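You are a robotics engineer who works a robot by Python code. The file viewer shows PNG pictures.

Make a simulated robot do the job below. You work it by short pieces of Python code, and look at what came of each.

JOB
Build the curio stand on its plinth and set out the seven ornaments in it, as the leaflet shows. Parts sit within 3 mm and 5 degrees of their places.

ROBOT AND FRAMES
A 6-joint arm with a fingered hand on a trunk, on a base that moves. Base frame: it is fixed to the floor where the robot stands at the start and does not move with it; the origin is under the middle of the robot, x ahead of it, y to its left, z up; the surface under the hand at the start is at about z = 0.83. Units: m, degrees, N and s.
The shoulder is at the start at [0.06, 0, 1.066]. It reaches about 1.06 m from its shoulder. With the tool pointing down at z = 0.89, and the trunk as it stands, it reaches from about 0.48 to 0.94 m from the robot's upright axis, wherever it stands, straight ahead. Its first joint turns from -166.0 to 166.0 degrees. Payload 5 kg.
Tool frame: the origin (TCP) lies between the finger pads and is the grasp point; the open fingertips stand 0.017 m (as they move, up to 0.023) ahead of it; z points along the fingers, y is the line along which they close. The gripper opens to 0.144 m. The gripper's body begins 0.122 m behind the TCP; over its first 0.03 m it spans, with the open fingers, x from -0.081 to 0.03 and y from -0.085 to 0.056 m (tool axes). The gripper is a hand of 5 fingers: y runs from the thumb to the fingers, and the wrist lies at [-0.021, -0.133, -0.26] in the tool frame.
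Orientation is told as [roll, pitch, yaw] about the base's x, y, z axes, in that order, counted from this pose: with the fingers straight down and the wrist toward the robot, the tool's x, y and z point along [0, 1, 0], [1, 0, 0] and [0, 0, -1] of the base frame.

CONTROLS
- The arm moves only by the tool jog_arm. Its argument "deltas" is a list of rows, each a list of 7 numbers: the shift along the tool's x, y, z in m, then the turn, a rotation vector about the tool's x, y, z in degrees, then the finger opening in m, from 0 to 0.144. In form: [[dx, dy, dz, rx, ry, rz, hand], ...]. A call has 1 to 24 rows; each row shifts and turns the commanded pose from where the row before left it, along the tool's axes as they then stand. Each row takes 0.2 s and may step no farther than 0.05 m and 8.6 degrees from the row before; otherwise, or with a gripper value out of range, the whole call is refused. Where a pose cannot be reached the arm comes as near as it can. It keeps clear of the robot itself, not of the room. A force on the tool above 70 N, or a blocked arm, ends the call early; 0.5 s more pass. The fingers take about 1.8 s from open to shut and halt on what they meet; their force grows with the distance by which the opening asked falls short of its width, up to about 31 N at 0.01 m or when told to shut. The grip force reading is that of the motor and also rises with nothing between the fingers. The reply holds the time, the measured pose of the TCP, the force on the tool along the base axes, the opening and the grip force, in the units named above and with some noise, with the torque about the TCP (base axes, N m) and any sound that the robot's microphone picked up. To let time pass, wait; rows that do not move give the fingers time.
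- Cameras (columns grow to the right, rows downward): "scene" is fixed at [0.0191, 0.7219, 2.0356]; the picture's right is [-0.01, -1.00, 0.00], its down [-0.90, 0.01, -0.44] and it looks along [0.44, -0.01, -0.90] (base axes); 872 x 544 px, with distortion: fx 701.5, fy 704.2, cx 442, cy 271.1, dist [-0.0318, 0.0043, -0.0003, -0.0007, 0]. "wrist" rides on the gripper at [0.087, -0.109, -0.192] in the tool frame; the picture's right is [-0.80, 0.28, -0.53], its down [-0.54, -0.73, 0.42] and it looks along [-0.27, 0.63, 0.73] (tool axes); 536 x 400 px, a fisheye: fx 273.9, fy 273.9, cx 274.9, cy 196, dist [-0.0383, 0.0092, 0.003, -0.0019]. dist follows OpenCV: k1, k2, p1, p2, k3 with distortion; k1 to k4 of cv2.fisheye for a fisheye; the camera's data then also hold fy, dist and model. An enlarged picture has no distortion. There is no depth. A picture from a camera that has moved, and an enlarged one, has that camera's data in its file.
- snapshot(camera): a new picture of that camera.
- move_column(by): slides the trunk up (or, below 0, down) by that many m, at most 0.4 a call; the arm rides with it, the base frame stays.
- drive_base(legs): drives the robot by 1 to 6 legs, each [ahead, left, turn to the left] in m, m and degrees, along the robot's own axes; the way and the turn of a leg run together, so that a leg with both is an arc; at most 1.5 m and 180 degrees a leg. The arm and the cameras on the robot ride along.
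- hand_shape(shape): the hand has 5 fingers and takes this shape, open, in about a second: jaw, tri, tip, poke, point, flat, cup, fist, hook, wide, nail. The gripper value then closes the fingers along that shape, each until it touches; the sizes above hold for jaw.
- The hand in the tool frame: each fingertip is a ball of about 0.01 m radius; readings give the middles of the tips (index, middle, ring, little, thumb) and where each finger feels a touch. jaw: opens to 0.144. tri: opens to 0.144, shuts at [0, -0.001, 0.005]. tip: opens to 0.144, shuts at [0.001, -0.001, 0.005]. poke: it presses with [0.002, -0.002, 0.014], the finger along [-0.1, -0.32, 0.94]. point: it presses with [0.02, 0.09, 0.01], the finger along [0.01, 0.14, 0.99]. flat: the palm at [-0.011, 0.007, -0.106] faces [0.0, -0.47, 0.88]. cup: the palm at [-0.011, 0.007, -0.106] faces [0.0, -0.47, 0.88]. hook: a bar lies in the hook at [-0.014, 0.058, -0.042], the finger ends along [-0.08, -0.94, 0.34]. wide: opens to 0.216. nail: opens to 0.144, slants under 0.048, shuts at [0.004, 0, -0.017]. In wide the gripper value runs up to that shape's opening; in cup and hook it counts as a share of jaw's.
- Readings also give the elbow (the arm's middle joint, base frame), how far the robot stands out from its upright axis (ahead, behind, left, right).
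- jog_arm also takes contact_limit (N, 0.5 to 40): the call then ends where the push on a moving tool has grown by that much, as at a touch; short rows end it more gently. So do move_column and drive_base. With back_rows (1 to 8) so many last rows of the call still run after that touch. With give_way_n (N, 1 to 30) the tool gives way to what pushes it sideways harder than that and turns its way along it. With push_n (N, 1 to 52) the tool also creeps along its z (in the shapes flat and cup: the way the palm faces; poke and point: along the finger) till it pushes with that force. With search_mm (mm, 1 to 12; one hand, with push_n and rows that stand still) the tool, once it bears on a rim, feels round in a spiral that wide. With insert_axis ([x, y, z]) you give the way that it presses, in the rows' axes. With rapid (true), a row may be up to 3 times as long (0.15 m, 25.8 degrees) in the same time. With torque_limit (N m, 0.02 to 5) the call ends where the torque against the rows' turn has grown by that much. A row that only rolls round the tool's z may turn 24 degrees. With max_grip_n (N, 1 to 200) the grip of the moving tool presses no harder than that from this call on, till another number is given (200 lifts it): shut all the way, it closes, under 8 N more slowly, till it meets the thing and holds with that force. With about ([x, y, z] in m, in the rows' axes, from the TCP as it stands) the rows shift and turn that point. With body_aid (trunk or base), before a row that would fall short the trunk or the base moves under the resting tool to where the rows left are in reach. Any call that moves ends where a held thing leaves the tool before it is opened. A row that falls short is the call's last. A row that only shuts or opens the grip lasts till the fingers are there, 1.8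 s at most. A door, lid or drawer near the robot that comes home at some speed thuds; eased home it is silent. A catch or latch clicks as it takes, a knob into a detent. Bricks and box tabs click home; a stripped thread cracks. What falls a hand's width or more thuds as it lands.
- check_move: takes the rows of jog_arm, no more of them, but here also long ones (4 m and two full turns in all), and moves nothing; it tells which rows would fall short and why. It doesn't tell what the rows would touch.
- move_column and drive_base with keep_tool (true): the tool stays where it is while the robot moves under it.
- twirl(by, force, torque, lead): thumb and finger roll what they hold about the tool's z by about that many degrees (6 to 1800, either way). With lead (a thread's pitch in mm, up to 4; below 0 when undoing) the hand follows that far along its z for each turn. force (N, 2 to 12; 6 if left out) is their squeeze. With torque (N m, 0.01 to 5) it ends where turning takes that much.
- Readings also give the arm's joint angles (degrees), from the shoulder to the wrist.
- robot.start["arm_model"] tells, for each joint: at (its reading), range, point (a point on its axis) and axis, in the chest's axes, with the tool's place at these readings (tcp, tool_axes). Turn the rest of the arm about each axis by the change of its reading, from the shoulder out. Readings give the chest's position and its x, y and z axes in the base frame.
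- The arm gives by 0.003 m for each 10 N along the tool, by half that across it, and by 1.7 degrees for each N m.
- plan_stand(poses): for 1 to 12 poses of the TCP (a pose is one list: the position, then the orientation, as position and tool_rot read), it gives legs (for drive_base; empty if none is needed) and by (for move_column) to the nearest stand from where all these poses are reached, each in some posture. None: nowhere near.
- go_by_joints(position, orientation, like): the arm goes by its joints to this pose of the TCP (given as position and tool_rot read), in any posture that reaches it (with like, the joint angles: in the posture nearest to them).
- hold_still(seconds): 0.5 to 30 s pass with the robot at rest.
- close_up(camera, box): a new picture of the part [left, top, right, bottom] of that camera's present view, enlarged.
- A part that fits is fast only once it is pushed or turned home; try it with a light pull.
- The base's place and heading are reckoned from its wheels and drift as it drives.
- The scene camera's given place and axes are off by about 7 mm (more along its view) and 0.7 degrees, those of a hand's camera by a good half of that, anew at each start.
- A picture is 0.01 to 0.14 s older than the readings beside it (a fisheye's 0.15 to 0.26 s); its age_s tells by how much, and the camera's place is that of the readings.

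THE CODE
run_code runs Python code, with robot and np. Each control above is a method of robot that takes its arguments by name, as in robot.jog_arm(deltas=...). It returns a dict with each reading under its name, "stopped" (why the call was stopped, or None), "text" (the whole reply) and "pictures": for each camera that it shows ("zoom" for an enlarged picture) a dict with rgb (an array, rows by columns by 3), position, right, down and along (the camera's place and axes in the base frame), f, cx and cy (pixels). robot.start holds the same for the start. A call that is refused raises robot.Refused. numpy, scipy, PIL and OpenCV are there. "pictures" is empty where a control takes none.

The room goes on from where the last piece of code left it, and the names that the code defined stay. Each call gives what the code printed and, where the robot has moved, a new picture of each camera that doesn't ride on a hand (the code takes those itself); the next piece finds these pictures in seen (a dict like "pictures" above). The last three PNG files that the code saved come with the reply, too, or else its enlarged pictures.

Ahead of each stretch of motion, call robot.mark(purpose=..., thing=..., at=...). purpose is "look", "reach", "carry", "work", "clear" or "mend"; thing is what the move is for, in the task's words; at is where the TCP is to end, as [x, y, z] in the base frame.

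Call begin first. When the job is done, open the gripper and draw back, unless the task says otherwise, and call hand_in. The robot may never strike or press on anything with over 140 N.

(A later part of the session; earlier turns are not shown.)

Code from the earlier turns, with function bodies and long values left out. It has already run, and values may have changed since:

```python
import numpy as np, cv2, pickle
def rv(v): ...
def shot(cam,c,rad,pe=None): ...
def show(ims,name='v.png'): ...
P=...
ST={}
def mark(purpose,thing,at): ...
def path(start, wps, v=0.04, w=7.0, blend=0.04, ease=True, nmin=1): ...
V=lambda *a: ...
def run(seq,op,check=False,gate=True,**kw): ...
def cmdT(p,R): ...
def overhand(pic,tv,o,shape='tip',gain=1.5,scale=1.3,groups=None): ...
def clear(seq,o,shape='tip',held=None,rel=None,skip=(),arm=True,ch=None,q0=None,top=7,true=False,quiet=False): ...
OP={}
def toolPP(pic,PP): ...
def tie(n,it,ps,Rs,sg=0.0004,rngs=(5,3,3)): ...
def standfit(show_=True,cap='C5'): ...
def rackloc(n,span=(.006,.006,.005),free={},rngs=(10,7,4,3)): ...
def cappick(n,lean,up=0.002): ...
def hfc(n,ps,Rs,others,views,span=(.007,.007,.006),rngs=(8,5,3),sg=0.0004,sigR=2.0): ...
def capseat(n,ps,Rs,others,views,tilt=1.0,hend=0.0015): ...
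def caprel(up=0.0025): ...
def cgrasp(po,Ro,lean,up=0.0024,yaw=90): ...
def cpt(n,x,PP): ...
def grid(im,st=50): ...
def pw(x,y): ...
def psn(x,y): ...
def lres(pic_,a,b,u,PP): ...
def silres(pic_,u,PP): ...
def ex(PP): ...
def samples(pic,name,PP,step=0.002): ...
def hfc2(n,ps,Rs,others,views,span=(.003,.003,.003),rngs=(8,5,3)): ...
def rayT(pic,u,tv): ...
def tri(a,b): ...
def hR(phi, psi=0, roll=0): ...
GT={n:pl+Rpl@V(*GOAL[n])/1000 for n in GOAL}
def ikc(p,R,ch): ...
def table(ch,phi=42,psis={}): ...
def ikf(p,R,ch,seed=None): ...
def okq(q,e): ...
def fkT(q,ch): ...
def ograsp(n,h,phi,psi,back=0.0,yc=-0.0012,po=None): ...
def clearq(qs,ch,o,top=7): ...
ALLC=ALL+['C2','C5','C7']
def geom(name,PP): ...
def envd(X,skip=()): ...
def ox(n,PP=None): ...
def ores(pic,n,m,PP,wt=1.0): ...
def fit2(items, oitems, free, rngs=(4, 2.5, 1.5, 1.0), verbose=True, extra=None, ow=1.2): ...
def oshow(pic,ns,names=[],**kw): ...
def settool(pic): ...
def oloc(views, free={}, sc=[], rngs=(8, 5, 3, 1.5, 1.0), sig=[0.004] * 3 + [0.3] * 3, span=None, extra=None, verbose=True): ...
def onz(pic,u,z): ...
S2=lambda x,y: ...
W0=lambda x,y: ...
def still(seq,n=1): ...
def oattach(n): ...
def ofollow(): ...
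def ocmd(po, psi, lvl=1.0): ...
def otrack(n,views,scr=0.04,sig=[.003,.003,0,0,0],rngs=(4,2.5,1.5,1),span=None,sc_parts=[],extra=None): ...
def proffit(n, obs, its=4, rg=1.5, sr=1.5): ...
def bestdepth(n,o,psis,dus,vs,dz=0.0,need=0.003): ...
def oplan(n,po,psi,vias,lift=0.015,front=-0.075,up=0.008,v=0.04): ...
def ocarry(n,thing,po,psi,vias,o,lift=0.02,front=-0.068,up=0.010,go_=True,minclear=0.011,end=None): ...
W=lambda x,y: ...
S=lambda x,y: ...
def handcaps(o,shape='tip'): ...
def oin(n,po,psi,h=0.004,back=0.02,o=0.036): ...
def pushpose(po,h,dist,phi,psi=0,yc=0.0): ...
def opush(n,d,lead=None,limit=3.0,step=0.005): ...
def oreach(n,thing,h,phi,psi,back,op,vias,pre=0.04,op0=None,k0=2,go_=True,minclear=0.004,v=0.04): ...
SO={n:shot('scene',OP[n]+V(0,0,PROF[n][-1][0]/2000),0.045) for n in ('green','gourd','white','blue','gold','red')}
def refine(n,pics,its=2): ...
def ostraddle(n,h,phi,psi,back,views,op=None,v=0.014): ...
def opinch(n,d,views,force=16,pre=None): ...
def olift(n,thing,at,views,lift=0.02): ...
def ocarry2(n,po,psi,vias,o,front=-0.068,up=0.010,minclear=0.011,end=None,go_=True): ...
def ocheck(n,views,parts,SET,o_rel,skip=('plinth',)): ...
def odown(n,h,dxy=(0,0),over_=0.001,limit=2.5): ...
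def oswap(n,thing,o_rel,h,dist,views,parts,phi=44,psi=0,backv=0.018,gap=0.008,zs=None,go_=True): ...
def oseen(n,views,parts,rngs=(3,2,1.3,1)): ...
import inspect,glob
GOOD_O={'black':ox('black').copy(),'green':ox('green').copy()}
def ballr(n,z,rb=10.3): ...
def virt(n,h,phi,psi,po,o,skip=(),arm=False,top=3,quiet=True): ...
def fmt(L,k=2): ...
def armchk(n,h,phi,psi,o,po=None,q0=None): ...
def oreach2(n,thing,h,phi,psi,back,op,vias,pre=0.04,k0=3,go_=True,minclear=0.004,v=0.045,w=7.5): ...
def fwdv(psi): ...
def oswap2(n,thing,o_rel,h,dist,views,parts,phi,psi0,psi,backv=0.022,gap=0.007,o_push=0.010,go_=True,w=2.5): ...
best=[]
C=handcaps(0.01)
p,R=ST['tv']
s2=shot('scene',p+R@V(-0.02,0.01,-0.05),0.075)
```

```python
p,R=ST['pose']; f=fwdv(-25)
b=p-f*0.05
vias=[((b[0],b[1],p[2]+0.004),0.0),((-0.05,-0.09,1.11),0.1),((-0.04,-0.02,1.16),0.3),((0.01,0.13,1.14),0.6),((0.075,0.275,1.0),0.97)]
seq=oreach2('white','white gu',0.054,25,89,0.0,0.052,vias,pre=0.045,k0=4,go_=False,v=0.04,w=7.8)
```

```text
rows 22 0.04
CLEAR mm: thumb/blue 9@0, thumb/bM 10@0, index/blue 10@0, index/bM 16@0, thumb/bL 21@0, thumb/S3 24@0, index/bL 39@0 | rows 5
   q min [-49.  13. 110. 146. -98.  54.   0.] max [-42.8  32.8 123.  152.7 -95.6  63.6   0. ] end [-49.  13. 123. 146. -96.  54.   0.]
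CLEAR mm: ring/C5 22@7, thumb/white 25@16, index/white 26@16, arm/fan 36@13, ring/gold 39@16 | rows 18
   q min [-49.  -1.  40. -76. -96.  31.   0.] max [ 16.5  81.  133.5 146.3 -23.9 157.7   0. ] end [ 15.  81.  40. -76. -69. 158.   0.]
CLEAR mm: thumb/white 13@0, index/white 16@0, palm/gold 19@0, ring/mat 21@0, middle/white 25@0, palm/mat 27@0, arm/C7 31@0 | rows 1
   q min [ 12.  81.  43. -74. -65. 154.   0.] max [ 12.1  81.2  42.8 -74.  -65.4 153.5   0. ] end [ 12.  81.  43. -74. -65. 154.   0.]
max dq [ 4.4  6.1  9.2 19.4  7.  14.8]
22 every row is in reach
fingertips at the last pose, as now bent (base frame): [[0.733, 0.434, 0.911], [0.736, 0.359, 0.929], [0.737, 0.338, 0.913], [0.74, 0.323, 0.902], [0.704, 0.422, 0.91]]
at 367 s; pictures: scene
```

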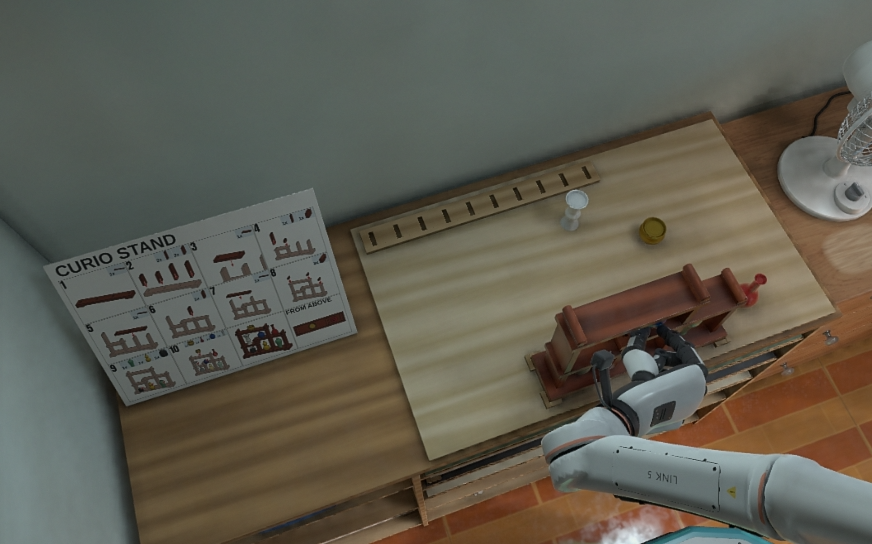

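```python
import re
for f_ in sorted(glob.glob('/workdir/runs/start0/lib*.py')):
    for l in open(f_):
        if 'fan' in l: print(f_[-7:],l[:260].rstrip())
def plan(wps,op,k0=0,held=None,v=0.04,w=7.8,blend=0.04,op0=None,showq=False,check=True):
    for v_ in (v,0.043,0.046,0.049):
        seq=still(path(ST['pose'],wps,v=v_,w=w,blend=blend))
        if len(seq)<=24: break
    print('rows',len(seq),v_)
    if k0: clear(seq[:k0+1],ST['op'] if op0 is None else op0,held=held)
    L,Q=clear(seq[k0:],op,held=held); print('max dq',np.abs(np.diff(Q[:,:6],axis=0)).max(0).round(1),len(Q))
    if showq: print(np.round(Q[:,:6]).astype(int))
    if check and len(seq)<=24: run(seq,op,check=True)
    return seq,L
def W(x,phi,psi): return (V(*x),cmdT(V(*x),hR(phi,psi))[1])
g,Rg=ograsp('white',0.054,25,88); gc,Rc=cmdT(g,Rg)
wps=[(b+V(0,0,0.004),R),W((-0.05,-0.09,1.11),28,-12),W((-0.05,-0.02,1.175),22,8),W((-0.02,0.12,1.16),20,45),W((0.05,0.27,1.02),23,80),(gc-Rc@V(0,0,0.045),Rc)]
seq,L=plan(wps,0.052,k0=4,showq=True)
```

```text
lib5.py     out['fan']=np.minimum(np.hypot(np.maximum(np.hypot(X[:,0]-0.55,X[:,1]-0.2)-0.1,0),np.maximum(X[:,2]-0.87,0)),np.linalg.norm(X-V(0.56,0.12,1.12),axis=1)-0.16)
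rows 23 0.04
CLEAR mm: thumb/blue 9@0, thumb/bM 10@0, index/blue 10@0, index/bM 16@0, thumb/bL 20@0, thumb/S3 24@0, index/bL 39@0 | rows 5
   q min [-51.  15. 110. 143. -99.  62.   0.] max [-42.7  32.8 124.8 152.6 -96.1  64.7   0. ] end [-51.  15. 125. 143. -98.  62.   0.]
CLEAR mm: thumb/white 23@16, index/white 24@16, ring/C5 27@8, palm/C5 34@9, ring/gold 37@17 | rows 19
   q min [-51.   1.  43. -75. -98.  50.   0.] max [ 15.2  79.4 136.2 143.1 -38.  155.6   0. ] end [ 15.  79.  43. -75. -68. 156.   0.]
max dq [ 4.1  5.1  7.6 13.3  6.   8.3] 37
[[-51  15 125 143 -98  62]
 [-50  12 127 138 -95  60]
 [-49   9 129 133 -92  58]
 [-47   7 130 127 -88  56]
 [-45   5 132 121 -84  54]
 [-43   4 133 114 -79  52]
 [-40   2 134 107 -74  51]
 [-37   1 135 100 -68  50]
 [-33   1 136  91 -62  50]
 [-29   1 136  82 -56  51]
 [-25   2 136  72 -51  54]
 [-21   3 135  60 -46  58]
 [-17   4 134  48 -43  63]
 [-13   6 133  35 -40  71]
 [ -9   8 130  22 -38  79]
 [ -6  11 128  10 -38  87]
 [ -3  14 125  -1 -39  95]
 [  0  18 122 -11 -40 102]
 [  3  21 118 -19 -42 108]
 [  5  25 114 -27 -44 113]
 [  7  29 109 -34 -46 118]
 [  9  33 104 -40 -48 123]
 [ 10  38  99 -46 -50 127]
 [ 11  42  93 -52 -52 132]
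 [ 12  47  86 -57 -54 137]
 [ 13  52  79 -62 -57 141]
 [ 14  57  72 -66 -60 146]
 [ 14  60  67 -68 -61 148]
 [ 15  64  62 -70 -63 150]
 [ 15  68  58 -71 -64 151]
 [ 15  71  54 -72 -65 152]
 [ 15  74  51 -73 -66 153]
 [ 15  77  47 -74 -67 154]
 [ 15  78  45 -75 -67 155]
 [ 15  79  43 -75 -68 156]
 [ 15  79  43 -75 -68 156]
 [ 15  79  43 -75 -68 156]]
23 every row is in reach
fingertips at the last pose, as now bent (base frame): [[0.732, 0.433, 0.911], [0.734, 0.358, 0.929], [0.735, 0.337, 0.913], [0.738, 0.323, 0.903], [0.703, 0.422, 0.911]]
at 367 s; pictures: scene
```

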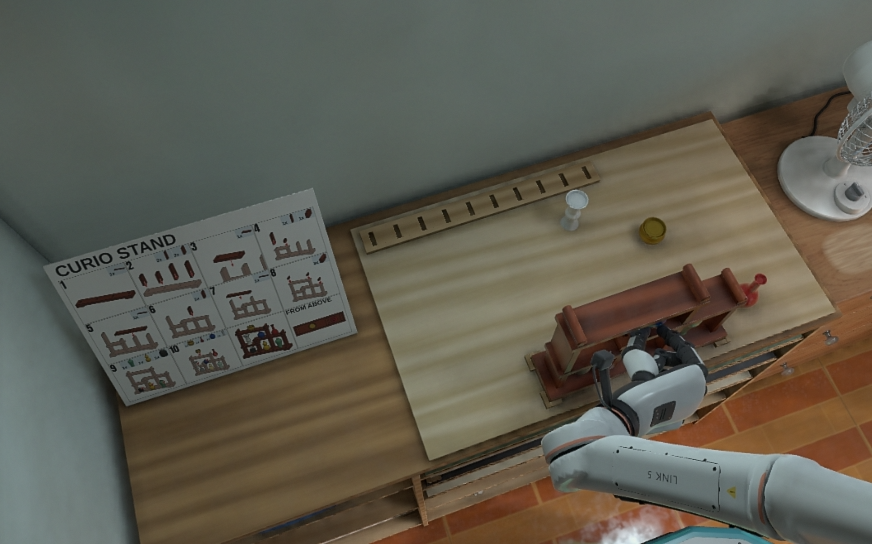

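```python
wps=[(b+V(0,0,0.004),R),W((-0.05,-0.09,1.115),28,-12),W((-0.05,-0.02,1.183),22,8),W((-0.02,0.12,1.172),20,45),W((0.05,0.27,1.02),23,80),(gc-Rc@V(0,0,0.045),Rc)]
seq,L=plan(wps,0.052,k0=4,check=False)
assert L[0][1][0]>0.02 and len(seq)<=24
mark('reach','white gu',g); r=run(seq,[ST['op']]*4+[0.052]*(len(seq)-4))
n='white'
VW=[(V(-0.03,0.37,0.85),0.07,['matk','rack'],[]),(V(-0.2,0.37,0.85),0.09,['matk','rack'],[])]
it=oloc([(OP[n]+V(0,0,0.043),0.058,[],[n])]+VW,span=(.008,.008,.006))
show([oshow(it[0][0],[n],gain=1.1,scale=1.1),oshow(it[1][0],[n],['matk','rack'],gain=1.2,scale=1.1),oshow(it[2][0],[n],['matk','rack'],gain=1.2,scale=1.1)],'v1.png')
```

```text
rows 23 0.04
CLEAR mm: thumb/blue 9@0, thumb/bM 10@0, index/blue 10@0, index/bM 16@0, thumb/bL 21@0, thumb/S3 24@0, index/bL 39@0 | rows 5
   q min [-51.  14. 110. 144. -99.  62.   0.] max [-42.8  32.8 124.5 152.7 -96.1  64.6   0. ] end [-51.  14. 124. 144. -98.  62.   0.]
CLEAR mm: thumb/white 23@16, index/white 24@16, ring/C5 37@8, ring/gold 37@17 | rows 19
   q min [-51.  -0.  43. -75. -98.  48.   0.] max [ 15.2  79.4 135.8 143.9 -36.  155.6   0. ] end [ 15.  79.  43. -75. -68. 156.   0.]
max dq [ 4.2  5.1  7.5 14.1  6.3  9.1] 37
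t=373.3 stop: None | p [0.0483 0.2768 0.9126] F [-1.2  0.2 -0.6] open 0.0495 grip 0.0 tips [0.0004, 0.036, 0.0069] [0.0001, -0.0372, 0.0036] q [14.8, 79.2, 0.0, 44.2, -74.3, -67.4, 155.0]
coarse pe129 [ 0.001 -0.002  0.003]
pe129 [ 0.0054  0.0007 -0.0073  0.5132  0.2564  0.2485] +- [0.0004 0.0004 0.0005 0.0717 0.0398 0.0419]
ofit [('white', 80, 95, 0.15)]
tool seen [0.0521 0.2784 0.9061] off [ 0.0015 -0.0005 -0.0051] [ 0.5186  0.9143 -0.1111] read-cmd [-0.0024 -0.0021  0.0014]
at 373 s; pictures: scene, v1.png
```

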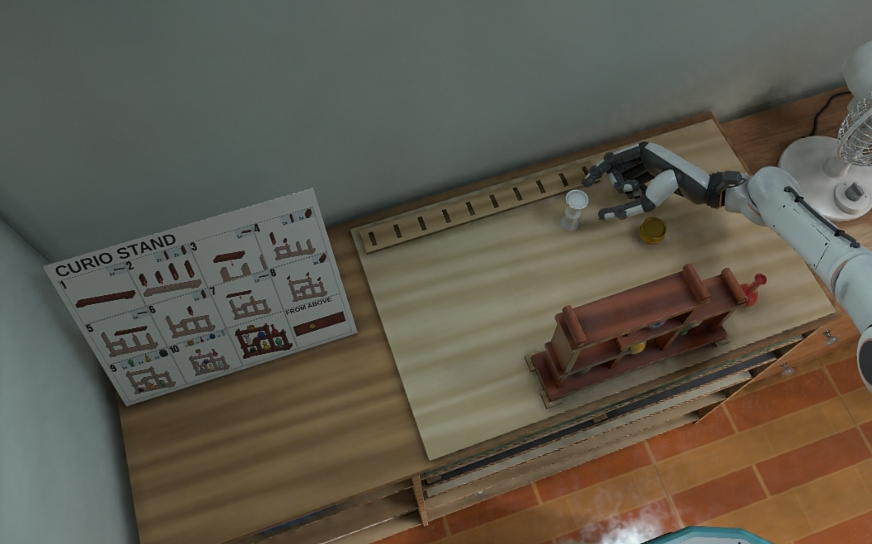

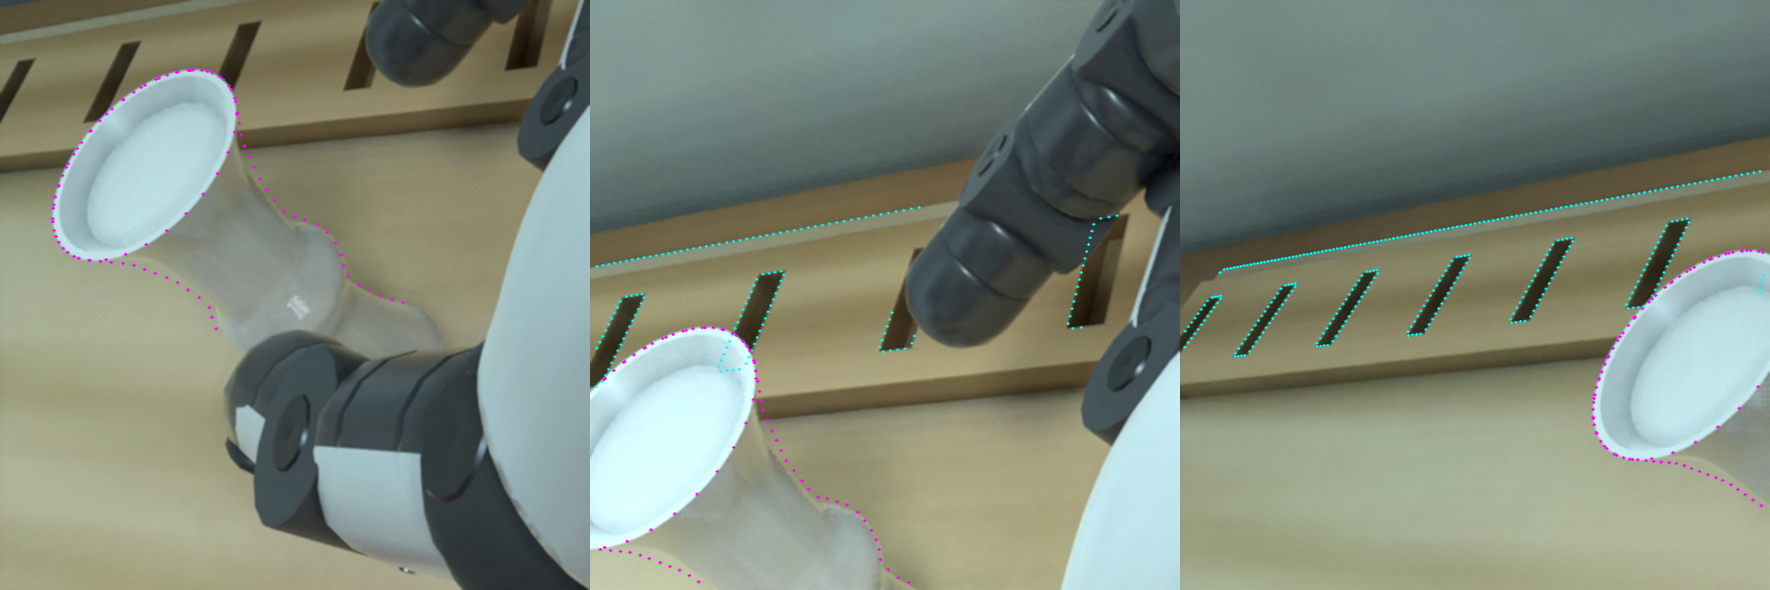

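```python
wp=it[0][0]
refine('white',[SO['white'],wp]); print(ox('white'))
p,R=ST['tv']
s2=shot('scene',p+R@V(-0.0,0.0,-0.02),0.075)
show([oshow(wp,['white'],gain=1.1,scale=1.2),oshow(SO['white'],['white'],gain=1.2,scale=1.2)],'v1.png')
show([overhand(s2,ST['tv'],0.0505,gain=1.5,scale=1.5,groups=['thumb','middle','ring','index'])],'v2.png')
print([(z,round(ballr('white',z),1)) for z in range(46,66,2)])
```

```text
white [(0.0, 18.18), (7.94, 14.72), (19.97, 11.76), (31.01, 11.24), (36.08, 14.68), (39.71, 14.77), (43.86, 13.05), (48.02, 11.07), (62.12, 11.81), (75.26, 15.41), (85.32, 21.09)] 0.20634038647953185
white [(0.0, 18.23), (7.89, 14.52), (19.94, 11.64), (31.01, 11.29), (36.21, 14.77), (39.48, 14.66), (43.75, 12.69), (48.02, 10.84), (62.25, 11.32), (75.53, 14.8), (85.35, 21.11)] 0.1633212364159304
white [0.0085 0.2771 0.8365 0.     0.    ]
[0.0085 0.2771 0.8365 0.     0.    ]
[(46, np.float64(23.0)), (48, np.float64(22.1)), (50, np.float64(21.2)), (52, np.float64(21.3)), (54, np.float64(21.3)), (56, np.float64(21.4)), (58, np.float64(21.5)), (60, np.float64(21.5)), (62, np.float64(21.9)), (64, np.float64(22.4))]
at 373 s; pictures: v1.png, v2.png
```

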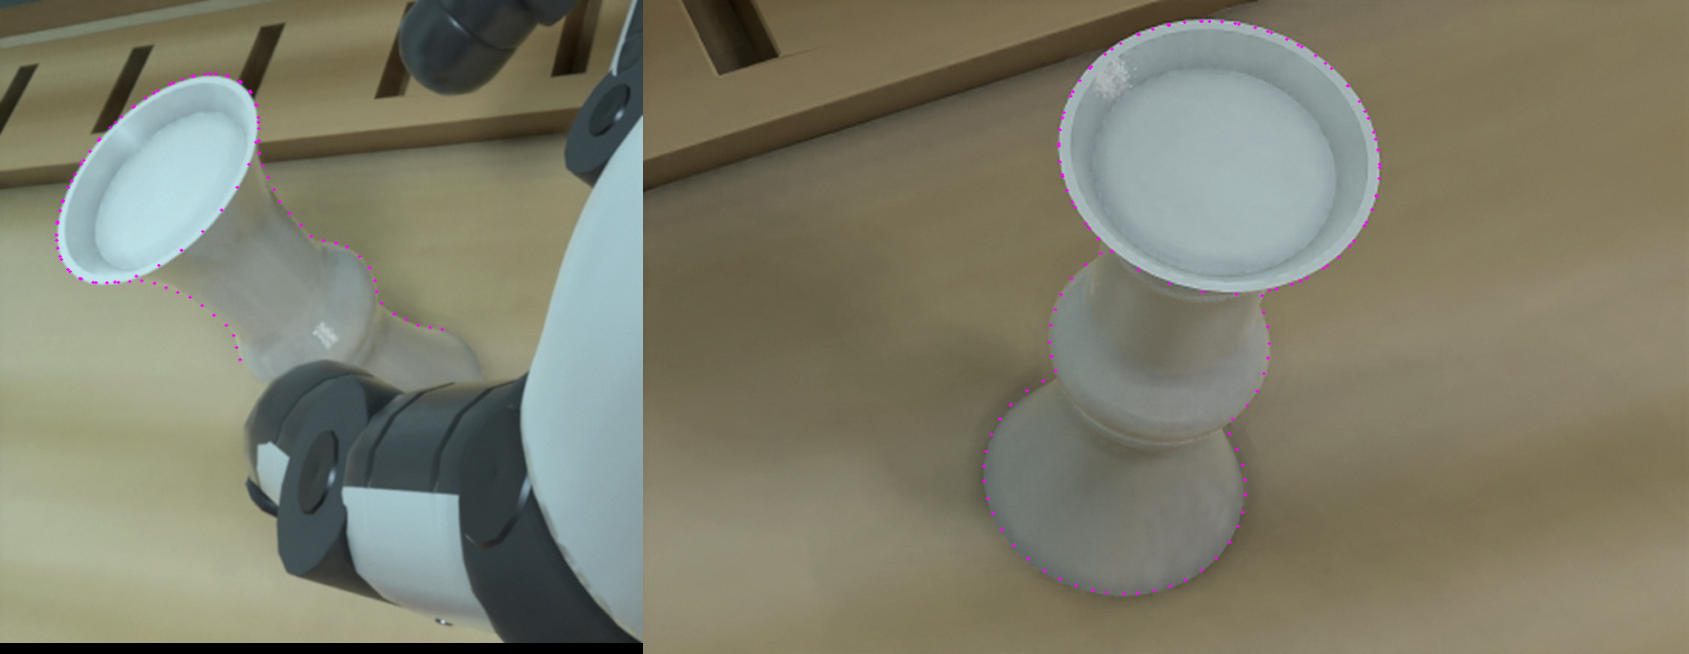

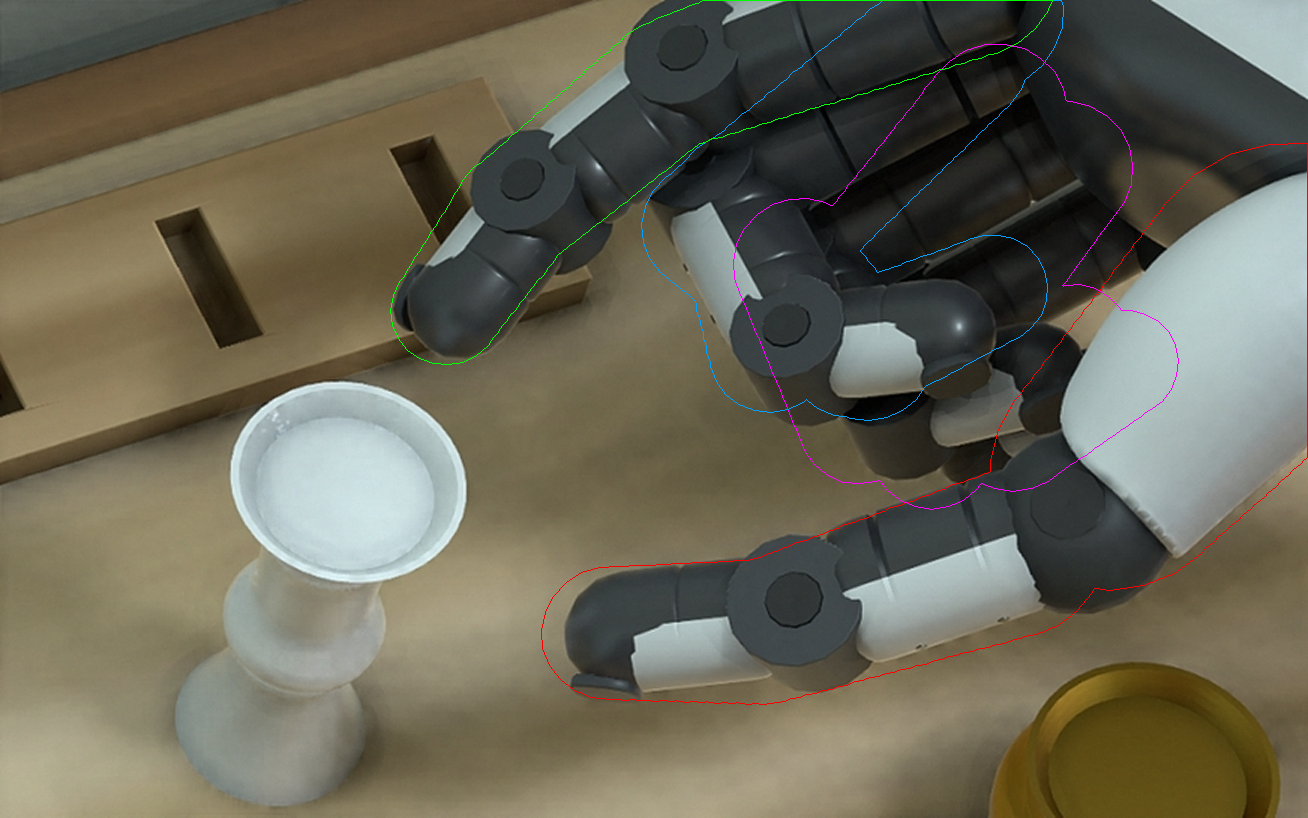

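```python
ims=[]
keep={n:ox(n).copy() for n in ('black','gourd','green','blue')}
for n in keep: P['o_'+n]=np.r_[GT[n],0,0]
for n,c in (('black',V(0,-0.02,0.012)),('gourd',V(0,-0.018,0.015)),('green',V(0,-0.015,0.03)),('blue',V(0,-0.018,0.02))):
    s=shot('scene',GT[n]+c,0.028); ims.append(oshow(s,[n],ALLC,gain=2.2,scale=1.0))
for n in keep: P['o_'+n]=keep[n]
show(ims[:2],'v1.png'); show(ims[2:],'v2.png')
```

```text
at 373 s; pictures: v1.png, v2.png
```

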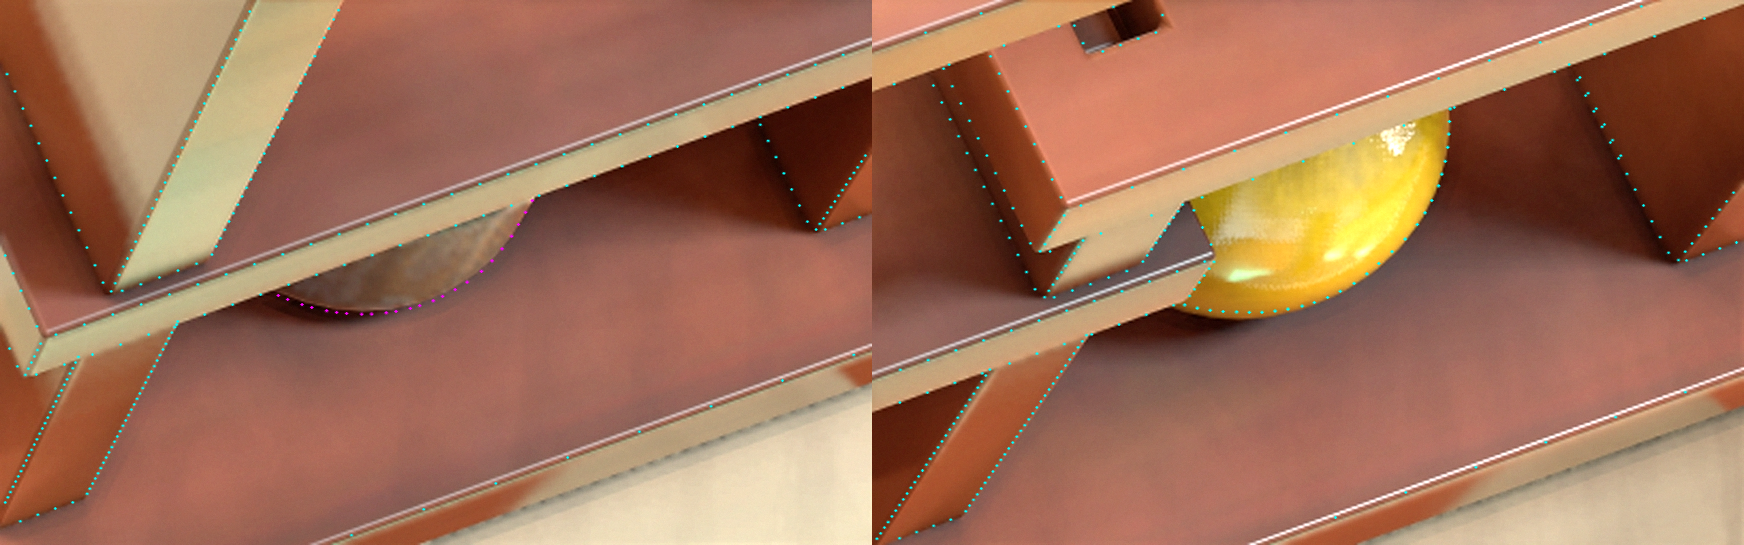

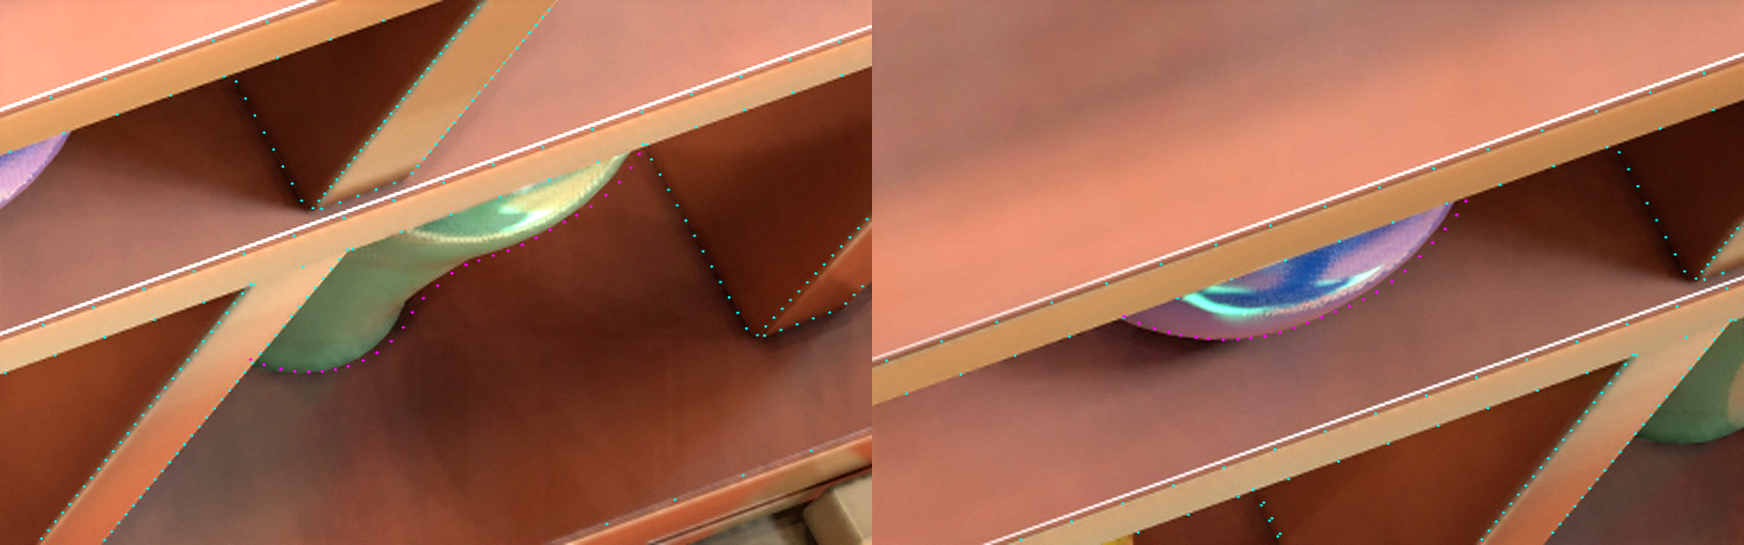

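```python
g,Rg=ostraddle('white',0.054,25,88.5,0.0,VW,op=0.044)
```

```text
CLEAR mm: thumb/white 9@5, index/white 12@5, palm/gold 20@5, ring/mat 22@5, middle/white 25@5, palm/mat 28@5, arm/C7 33@5 | rows 7
   q min [ 12.  80.  43. -76. -67. 153.   0.] max [ 14.5  80.1  44.6 -74.8 -63.9 155.2   0. ] end [ 12.  80.  45. -75. -64. 153.   0.]
t=374.8 stop: None | p [0.0135 0.2774 0.8984] F [ 0.6 -0.2  0.5] open 0.0443 grip 0.0 tips [0.0005, 0.0315, 0.0062] [-0.0004, -0.0328, 0.0038] q [11.8, 79.0, 0.0, 45.9, -73.7, -64.3, 152.5]
pe130 [ 0.0061  0.0023 -0.005   0.3858  0.2499  0.2036] +- [0.0005 0.0005 0.0007 0.075  0.0463 0.047 ]
ofit [('white', 88, 90, 0.1)]
tool seen [0.0151 0.2788 0.8942] off [ 0.0026  0.0001 -0.0028] [ 0.68    0.999  -0.0973] read-cmd [ 0.0011 -0.0012  0.0014]
tips [[ 0.0016  0.0333  0.0556]
 [ 0.0025 -0.031   0.0556]] corr [-0.0012 -0.0006 -0.0023]
at 375 s; pictures: scene, v1.png
```

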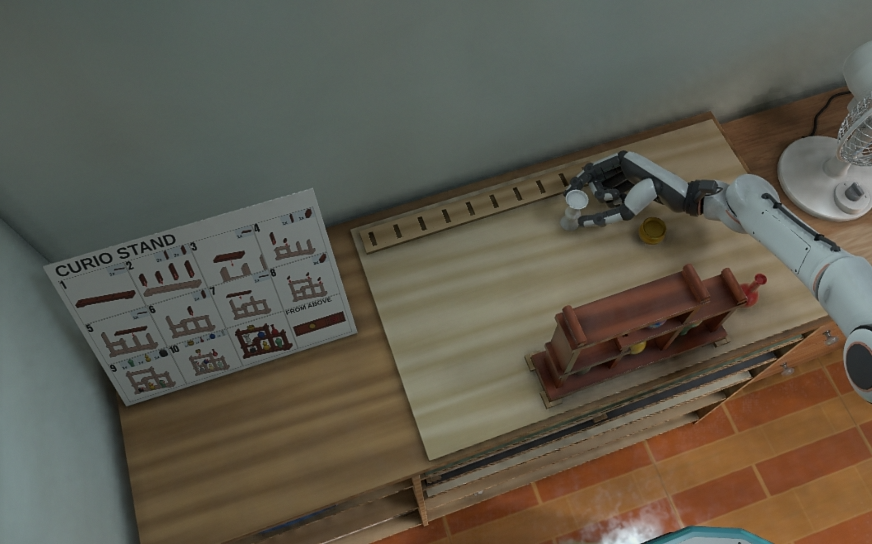

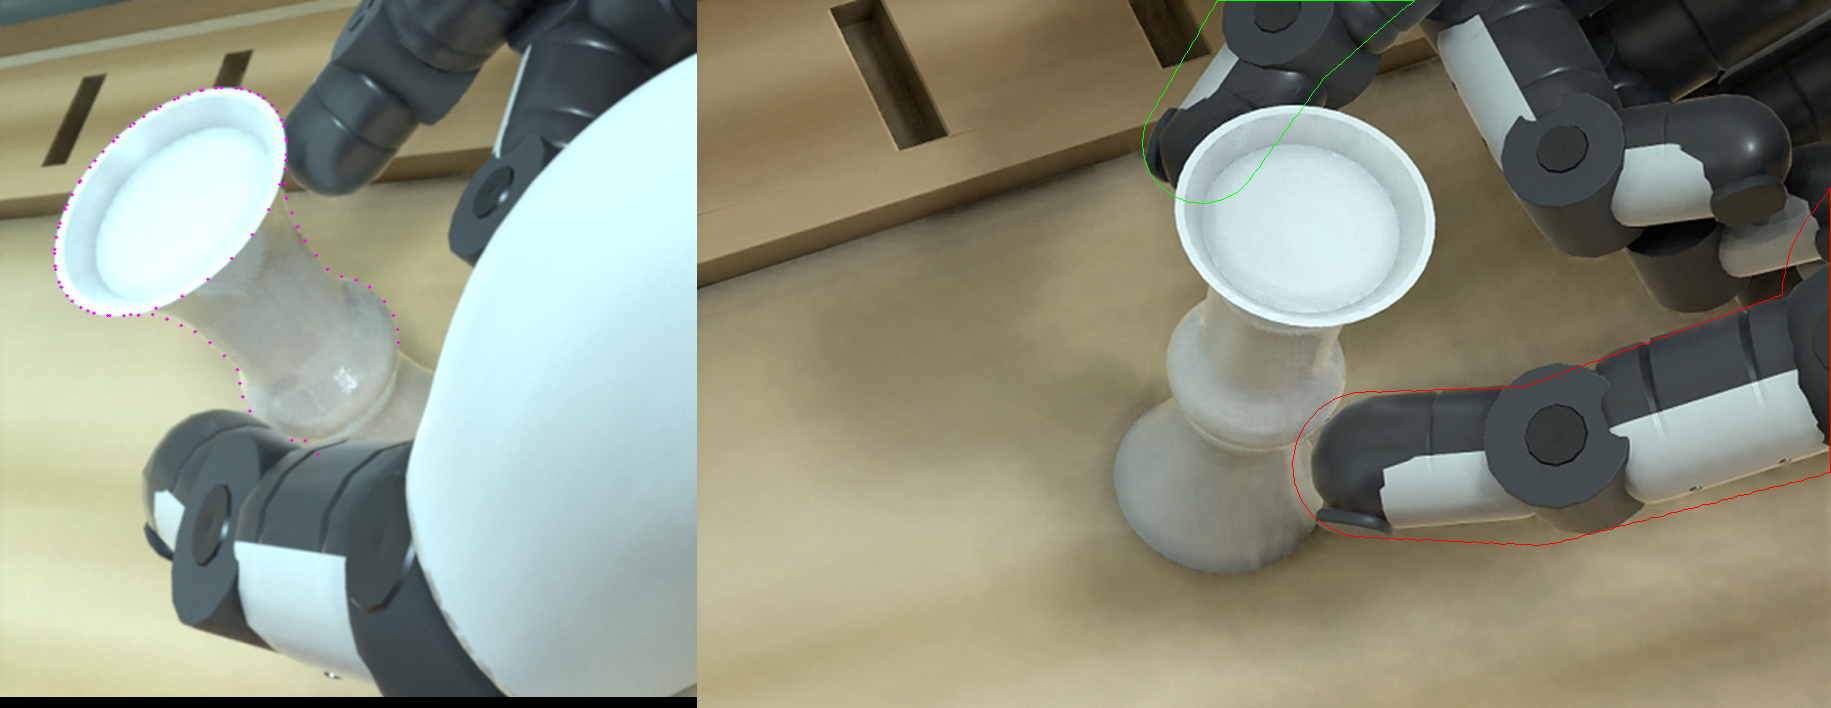

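```python
it,s1=opinch('white',(-0.0027,-0.0009,-0.0012),VW,force=16,pre=0.036)
print(ST['r']['opening'],ST['r']['gripper_force'])
for psi in (26,28,30,32):
    pc,Rc=ocmd(GT['white'],psi); L,_=clear([(pc,Rc)],0.028,skip=('white',),arm=False,quiet=True); print(psi,fmt(L,6))
```

```text
t=376.9 stop: None | p [0.0103 0.276  0.8969] F [ 0.4  0.9 -0.2] open 0.0188 grip 15.7 tips [0.0009, 0.0157, 0.0044] [-0.0005, -0.0215, 0.004] q [11.6, 79.0, 0.0, 46.1, -73.5, -64.1, 152.2]
   > mean force: [0.27, 0.03, 0.4]
   > touch: [[0.0019, 0.0091, 0.0049], -, -, -, [0.0012, -0.014, 0.0033]]
pe131 [ 0.0063  0.0029 -0.0073  0.5914  0.3278  0.3616] +- [0.0005 0.0006 0.0009 0.099  0.0667 0.0738]
o_white [0.0082 0.2764 0.8368 2.1061 0.5287] +- [0.0003 0.0003 0.0003 0.1985 0.1902]
ofit [('white', 77, 77, 0.17), ('white', 97, 97, 0.08)]
tool seen [0.0117 0.2794 0.8912] off [ 0.002   0.0017 -0.0046] [ 0.7753  1.072  -0.0044] read-cmd [ 0.0005 -0.0017  0.0011]
rel [-0.0479 -0.0033  0.026 ] tips [[-0.0004  0.0188  0.0534]
 [-0.0004 -0.0184  0.0522]]
0.0188 15.7
26 index/bL 4.8 index/blue 4.9 middle/bM 5.1 thumb/T8 5.4 index/bM 5.6 ring/bM 5.7
28 index/bL 3.1 index/blue 3.6 ring/bM 3.7 middle/bM 5.1 index/bM 5.7 thumb/T8 6.6
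30 index/bL 1.4 ring/bM 1.7 index/blue 2.5 middle/bM 5.1 index/bM 5.8 thumb/T8 7.8
32 index/bL -0.4 ring/bM -0.3 index/blue 1.6 middle/bM 5.1 index/bM 6.0 middle/blue 7.5
at 377 s; pictures: scene, v1.png
```

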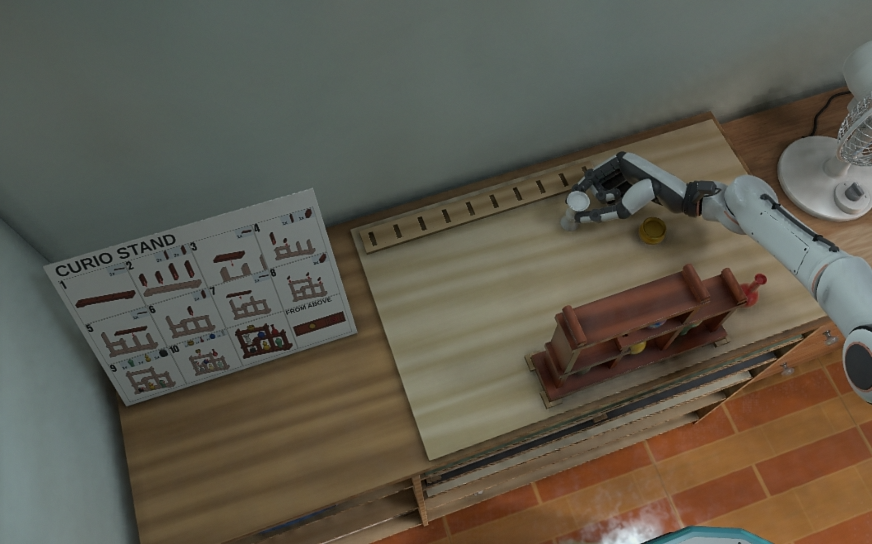

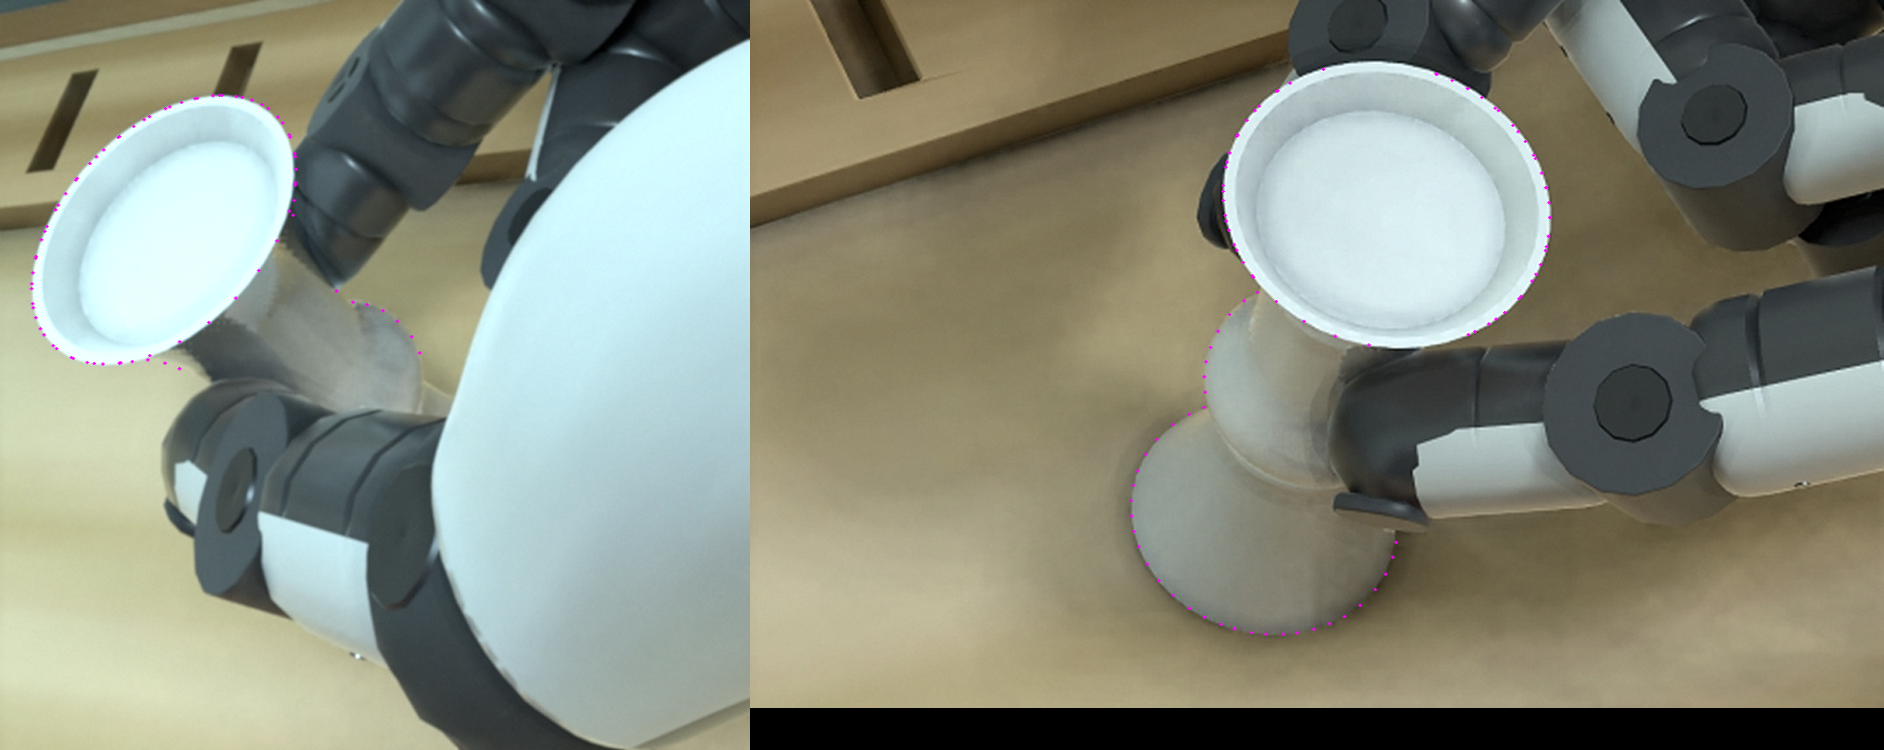

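```python
pc,Rc=ocmd(GT['white'],26)
tilt=olift('white','white gu',pc+ST['off'],VW,lift=0.022); print(tilt,ST['r']['gripper_force'],ST['r']['opening'],ST['rel'][0])
for psi in (24,26,28,30):
    pc,Rc=ocmd(GT['white'],psi); L,_=clear([(pc,Rc)],0.028,skip=('white',),arm=False,quiet=True); print(psi,fmt(L,6))
```

```text
t=378.0 stop: None | p [0.0111 0.2776 0.9179] F [-0.5 -0.2 -0.9] open 0.0186 grip 15.5 tips [0.0009, 0.0157, 0.0044] [-0.0005, -0.0215, 0.004] q [11.7, 76.0, 0.0, 48.5, -73.9, -64.1, 152.8]
   > touch: [[0.0003, 0.0088, 0.0049], -, -, -, [0.0024, -0.0137, 0.0043]]
pe132 [ 0.0055  0.0021 -0.0053  0.1681  0.3441  0.1655] +- [0.0005 0.0007 0.0012 0.1053 0.0959 0.0994]
o_white [0.0084 0.2762 0.8594 2.1162 0.4183] +- [0.0003 0.0003 0.0005 0.1849 0.1825]
ofit [('white', 79, 79, 0.07), ('white', 112, 112, 0.07)]
tool seen [0.0121 0.2789 0.914 ] off [ 0.0024  0.0012 -0.0038] [ 0.4279  0.9879 -0.131 ] read-cmd [ 0.0014 -0.0001  0.0001]
slip [-0.0001  0.0006  0.0003]
2.157112743521463 15.5 0.0186 [-0.048  -0.0027  0.0263]
24 thumb/T8 4.3 middle/bM 4.8 index/bM 5.5 index/blue 6.2 index/bL 7.0 ring/bM 7.8
26 index/blue 4.8 middle/bM 4.8 index/bL 5.3 thumb/T8 5.5 index/bM 5.6 ring/bM 5.8
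28 index/blue 3.5 index/bL 3.7 ring/bM 3.8 middle/bM 4.8 index/bM 5.8 thumb/T8 6.7
30 ring/bM 1.7 index/bL 2.0 index/blue 2.4 middle/bM 4.8 index/bM 5.9 thumb/T8 7.9
at 378 s; pictures: scene, v1.png
```

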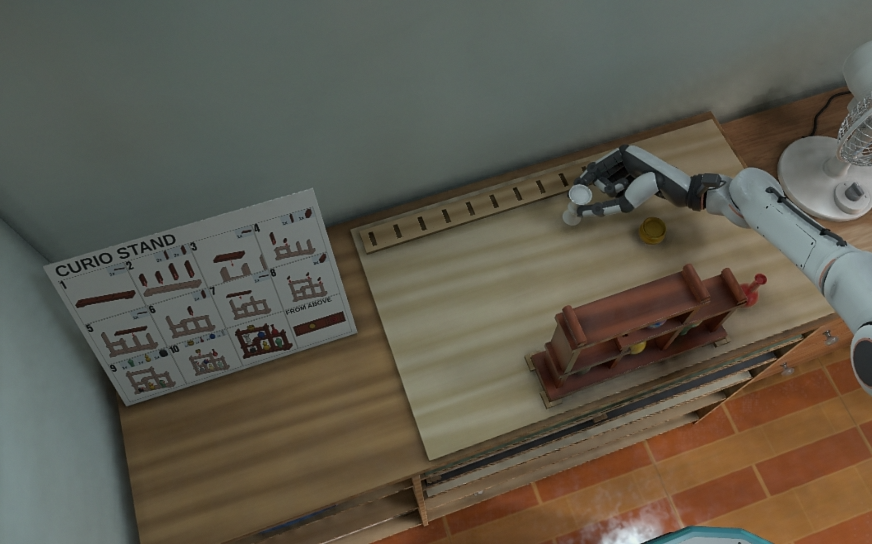

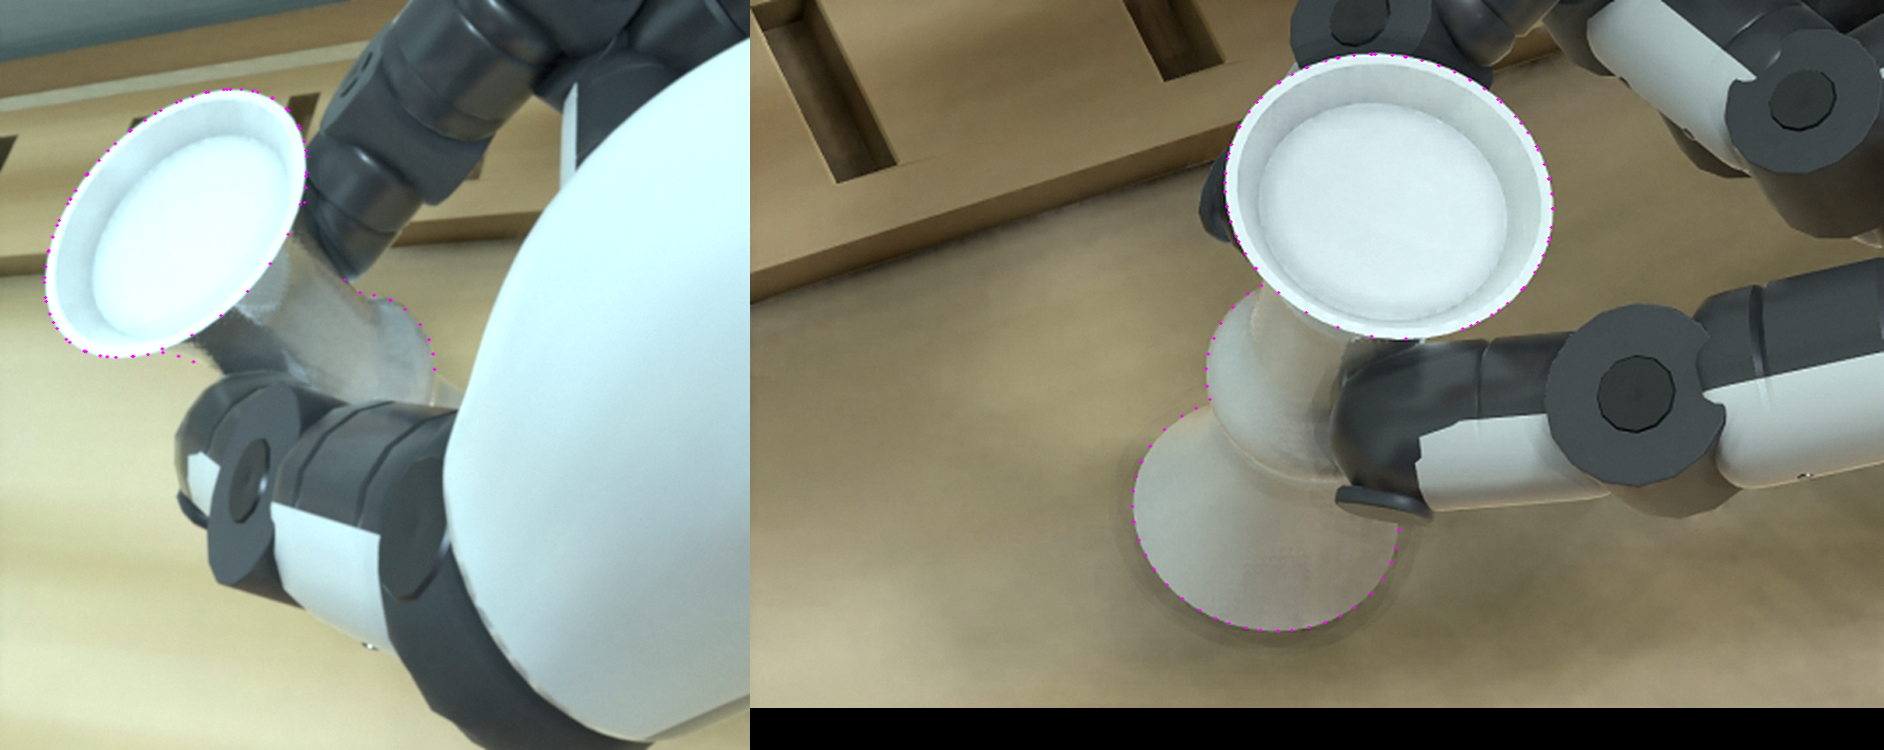

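```python
PSI=26; SET=GT['white'].copy()
pc,Rc=ocmd(SET,PSI); p,R=ST['pose']
def Rz(d): return rv([0,0,d])
for du in (0.0,0.008,0.016):
    e=pc+V(du,-0.066,0.008)
    s=path((e,Rc),[(pc+V(du*0.25,-0.016,0.005),Rc),(pc+V(0,0,0.003),Rc)],v=0.006,blend=0.01)
    L,Q=clear(s,0.019,held='white',quiet=True,q0=np.array([-31,25,140,58,-70,84.])); print(du,fmt(L,6),Q[0].round(0),Q[-1].round(0))
e=pc+V(0.006,-0.066,0.008)
wps=[(V(0.035,0.27,1.04),Rz(54)@Rc),(V(-0.04,0.12,1.185),Rz(20)@Rc),(V(-0.075,-0.02,1.19),Rz(-4)@Rc),(V(-0.10,-0.085,1.13),Rz(-6)@Rc),(e,Rc)]
seq,L=plan(wps,0.019,held='white',showq=True)
```

```text
0.0 held/bS 2.5 index/bL 3.3 ring/bM 6.9 middle/bM 7.8 thumb/T8 8.1 index/blue 8.2 [-45.  19. 144.  85. -71.  78.   0.] [-37.  24. 136.  78. -67.  74.   0.]
0.008 held/bS 2.5 index/bL 3.3 ring/bM 6.9 middle/bM 7.8 thumb/T8 8.1 index/blue 8.2 [-44.  19. 145.  84. -71.  78.   0.] [-37.  24. 136.  78. -67.  74.   0.]
0.016 held/bS 2.5 index/bL 3.3 ring/bM 6.9 middle/bM 7.8 thumb/T8 8.1 index/blue 8.2 [-43.  18. 146.  82. -71.  79.   0.] [-37.  24. 136.  78. -67.  74.   0.]
rows 21 0.04
CLEAR mm: held/bL 18@18, held/bS 20@19, index/bL 23@17, index/bM 24@19, held/mat 34@0, held/bM 34@18, index/S3 37@19 | rows 21
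   q min [-49.  -5.  50. -75. -71.  35.   0.] max [ 12.2  74.5 145.2 106.1 -22.2 153.    0. ] end [-44.  19. 145.  84. -71.  78.   0.]
max dq [ 4.5  4.9  6.7 18.   6.7 14. ] 41
[[ 12  75  50 -75 -63 153]
 [ 12  72  53 -74 -62 152]
 [ 12  70  55 -74 -61 152]
 [ 12  66  59 -74 -60 152]
 [ 12  63  62 -74 -59 152]
 [ 12  60  65 -74 -58 151]
 [ 12  56  68 -74 -56 151]
 [ 12  52  75 -71 -53 148]
 [ 11  47  81 -68 -50 145]
 [ 10  42  87 -64 -47 141]
 [  9  38  93 -60 -44 136]
 [  7  33  99 -54 -41 132]
 [  5  29 104 -49 -37 127]
 [  4  25 108 -43 -34 121]
 [  2  21 112 -36 -31 115]
 [ -1  17 115 -27 -28 108]
 [ -3  13 118 -16 -25  99]
 [ -6  10 122  -2 -23  86]
 [ -9   6 124  15 -22  72]
 [-12   3 127  33 -24  59]
 [-16   1 130  49 -28  48]
 [-20  -1 132  63 -32  41]
 [-24  -3 134  74 -38  37]
 [-29  -4 135  84 -45  35]
 [-33  -5 136  92 -51  35]
 [-37  -5 137  97 -56  37]
 [-40  -5 138 102 -61  39]
 [-43  -5 139 104 -64  43]
 [-46  -4 141 105 -67  46]
 [-47  -2 142 106 -69  50]
 [-49   0 143 106 -70  53]
 [-49   2 144 103 -70  57]
 [-48   5 144  99 -70  61]
 [-47   8 145  95 -69  65]
 [-46  12 145  91 -70  70]
 [-45  14 145  89 -70  73]
 [-45  16 145  86 -70  76]
 [-44  17 145  85 -71  77]
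 [-44  19 145  84 -71  78]
 [-44  19 145  84 -71  78]
 [-44  19 145  84 -71  78]]
21 every row is in reach
fingertips at the last pose, as now bent (base frame): [[0.359, 0.441, 1.011], [0.286, 0.393, 1.038], [0.27, 0.383, 1.022], [0.259, 0.374, 1.01], [0.332, 0.466, 1.012]]
at 378 s; pictures: scene
```

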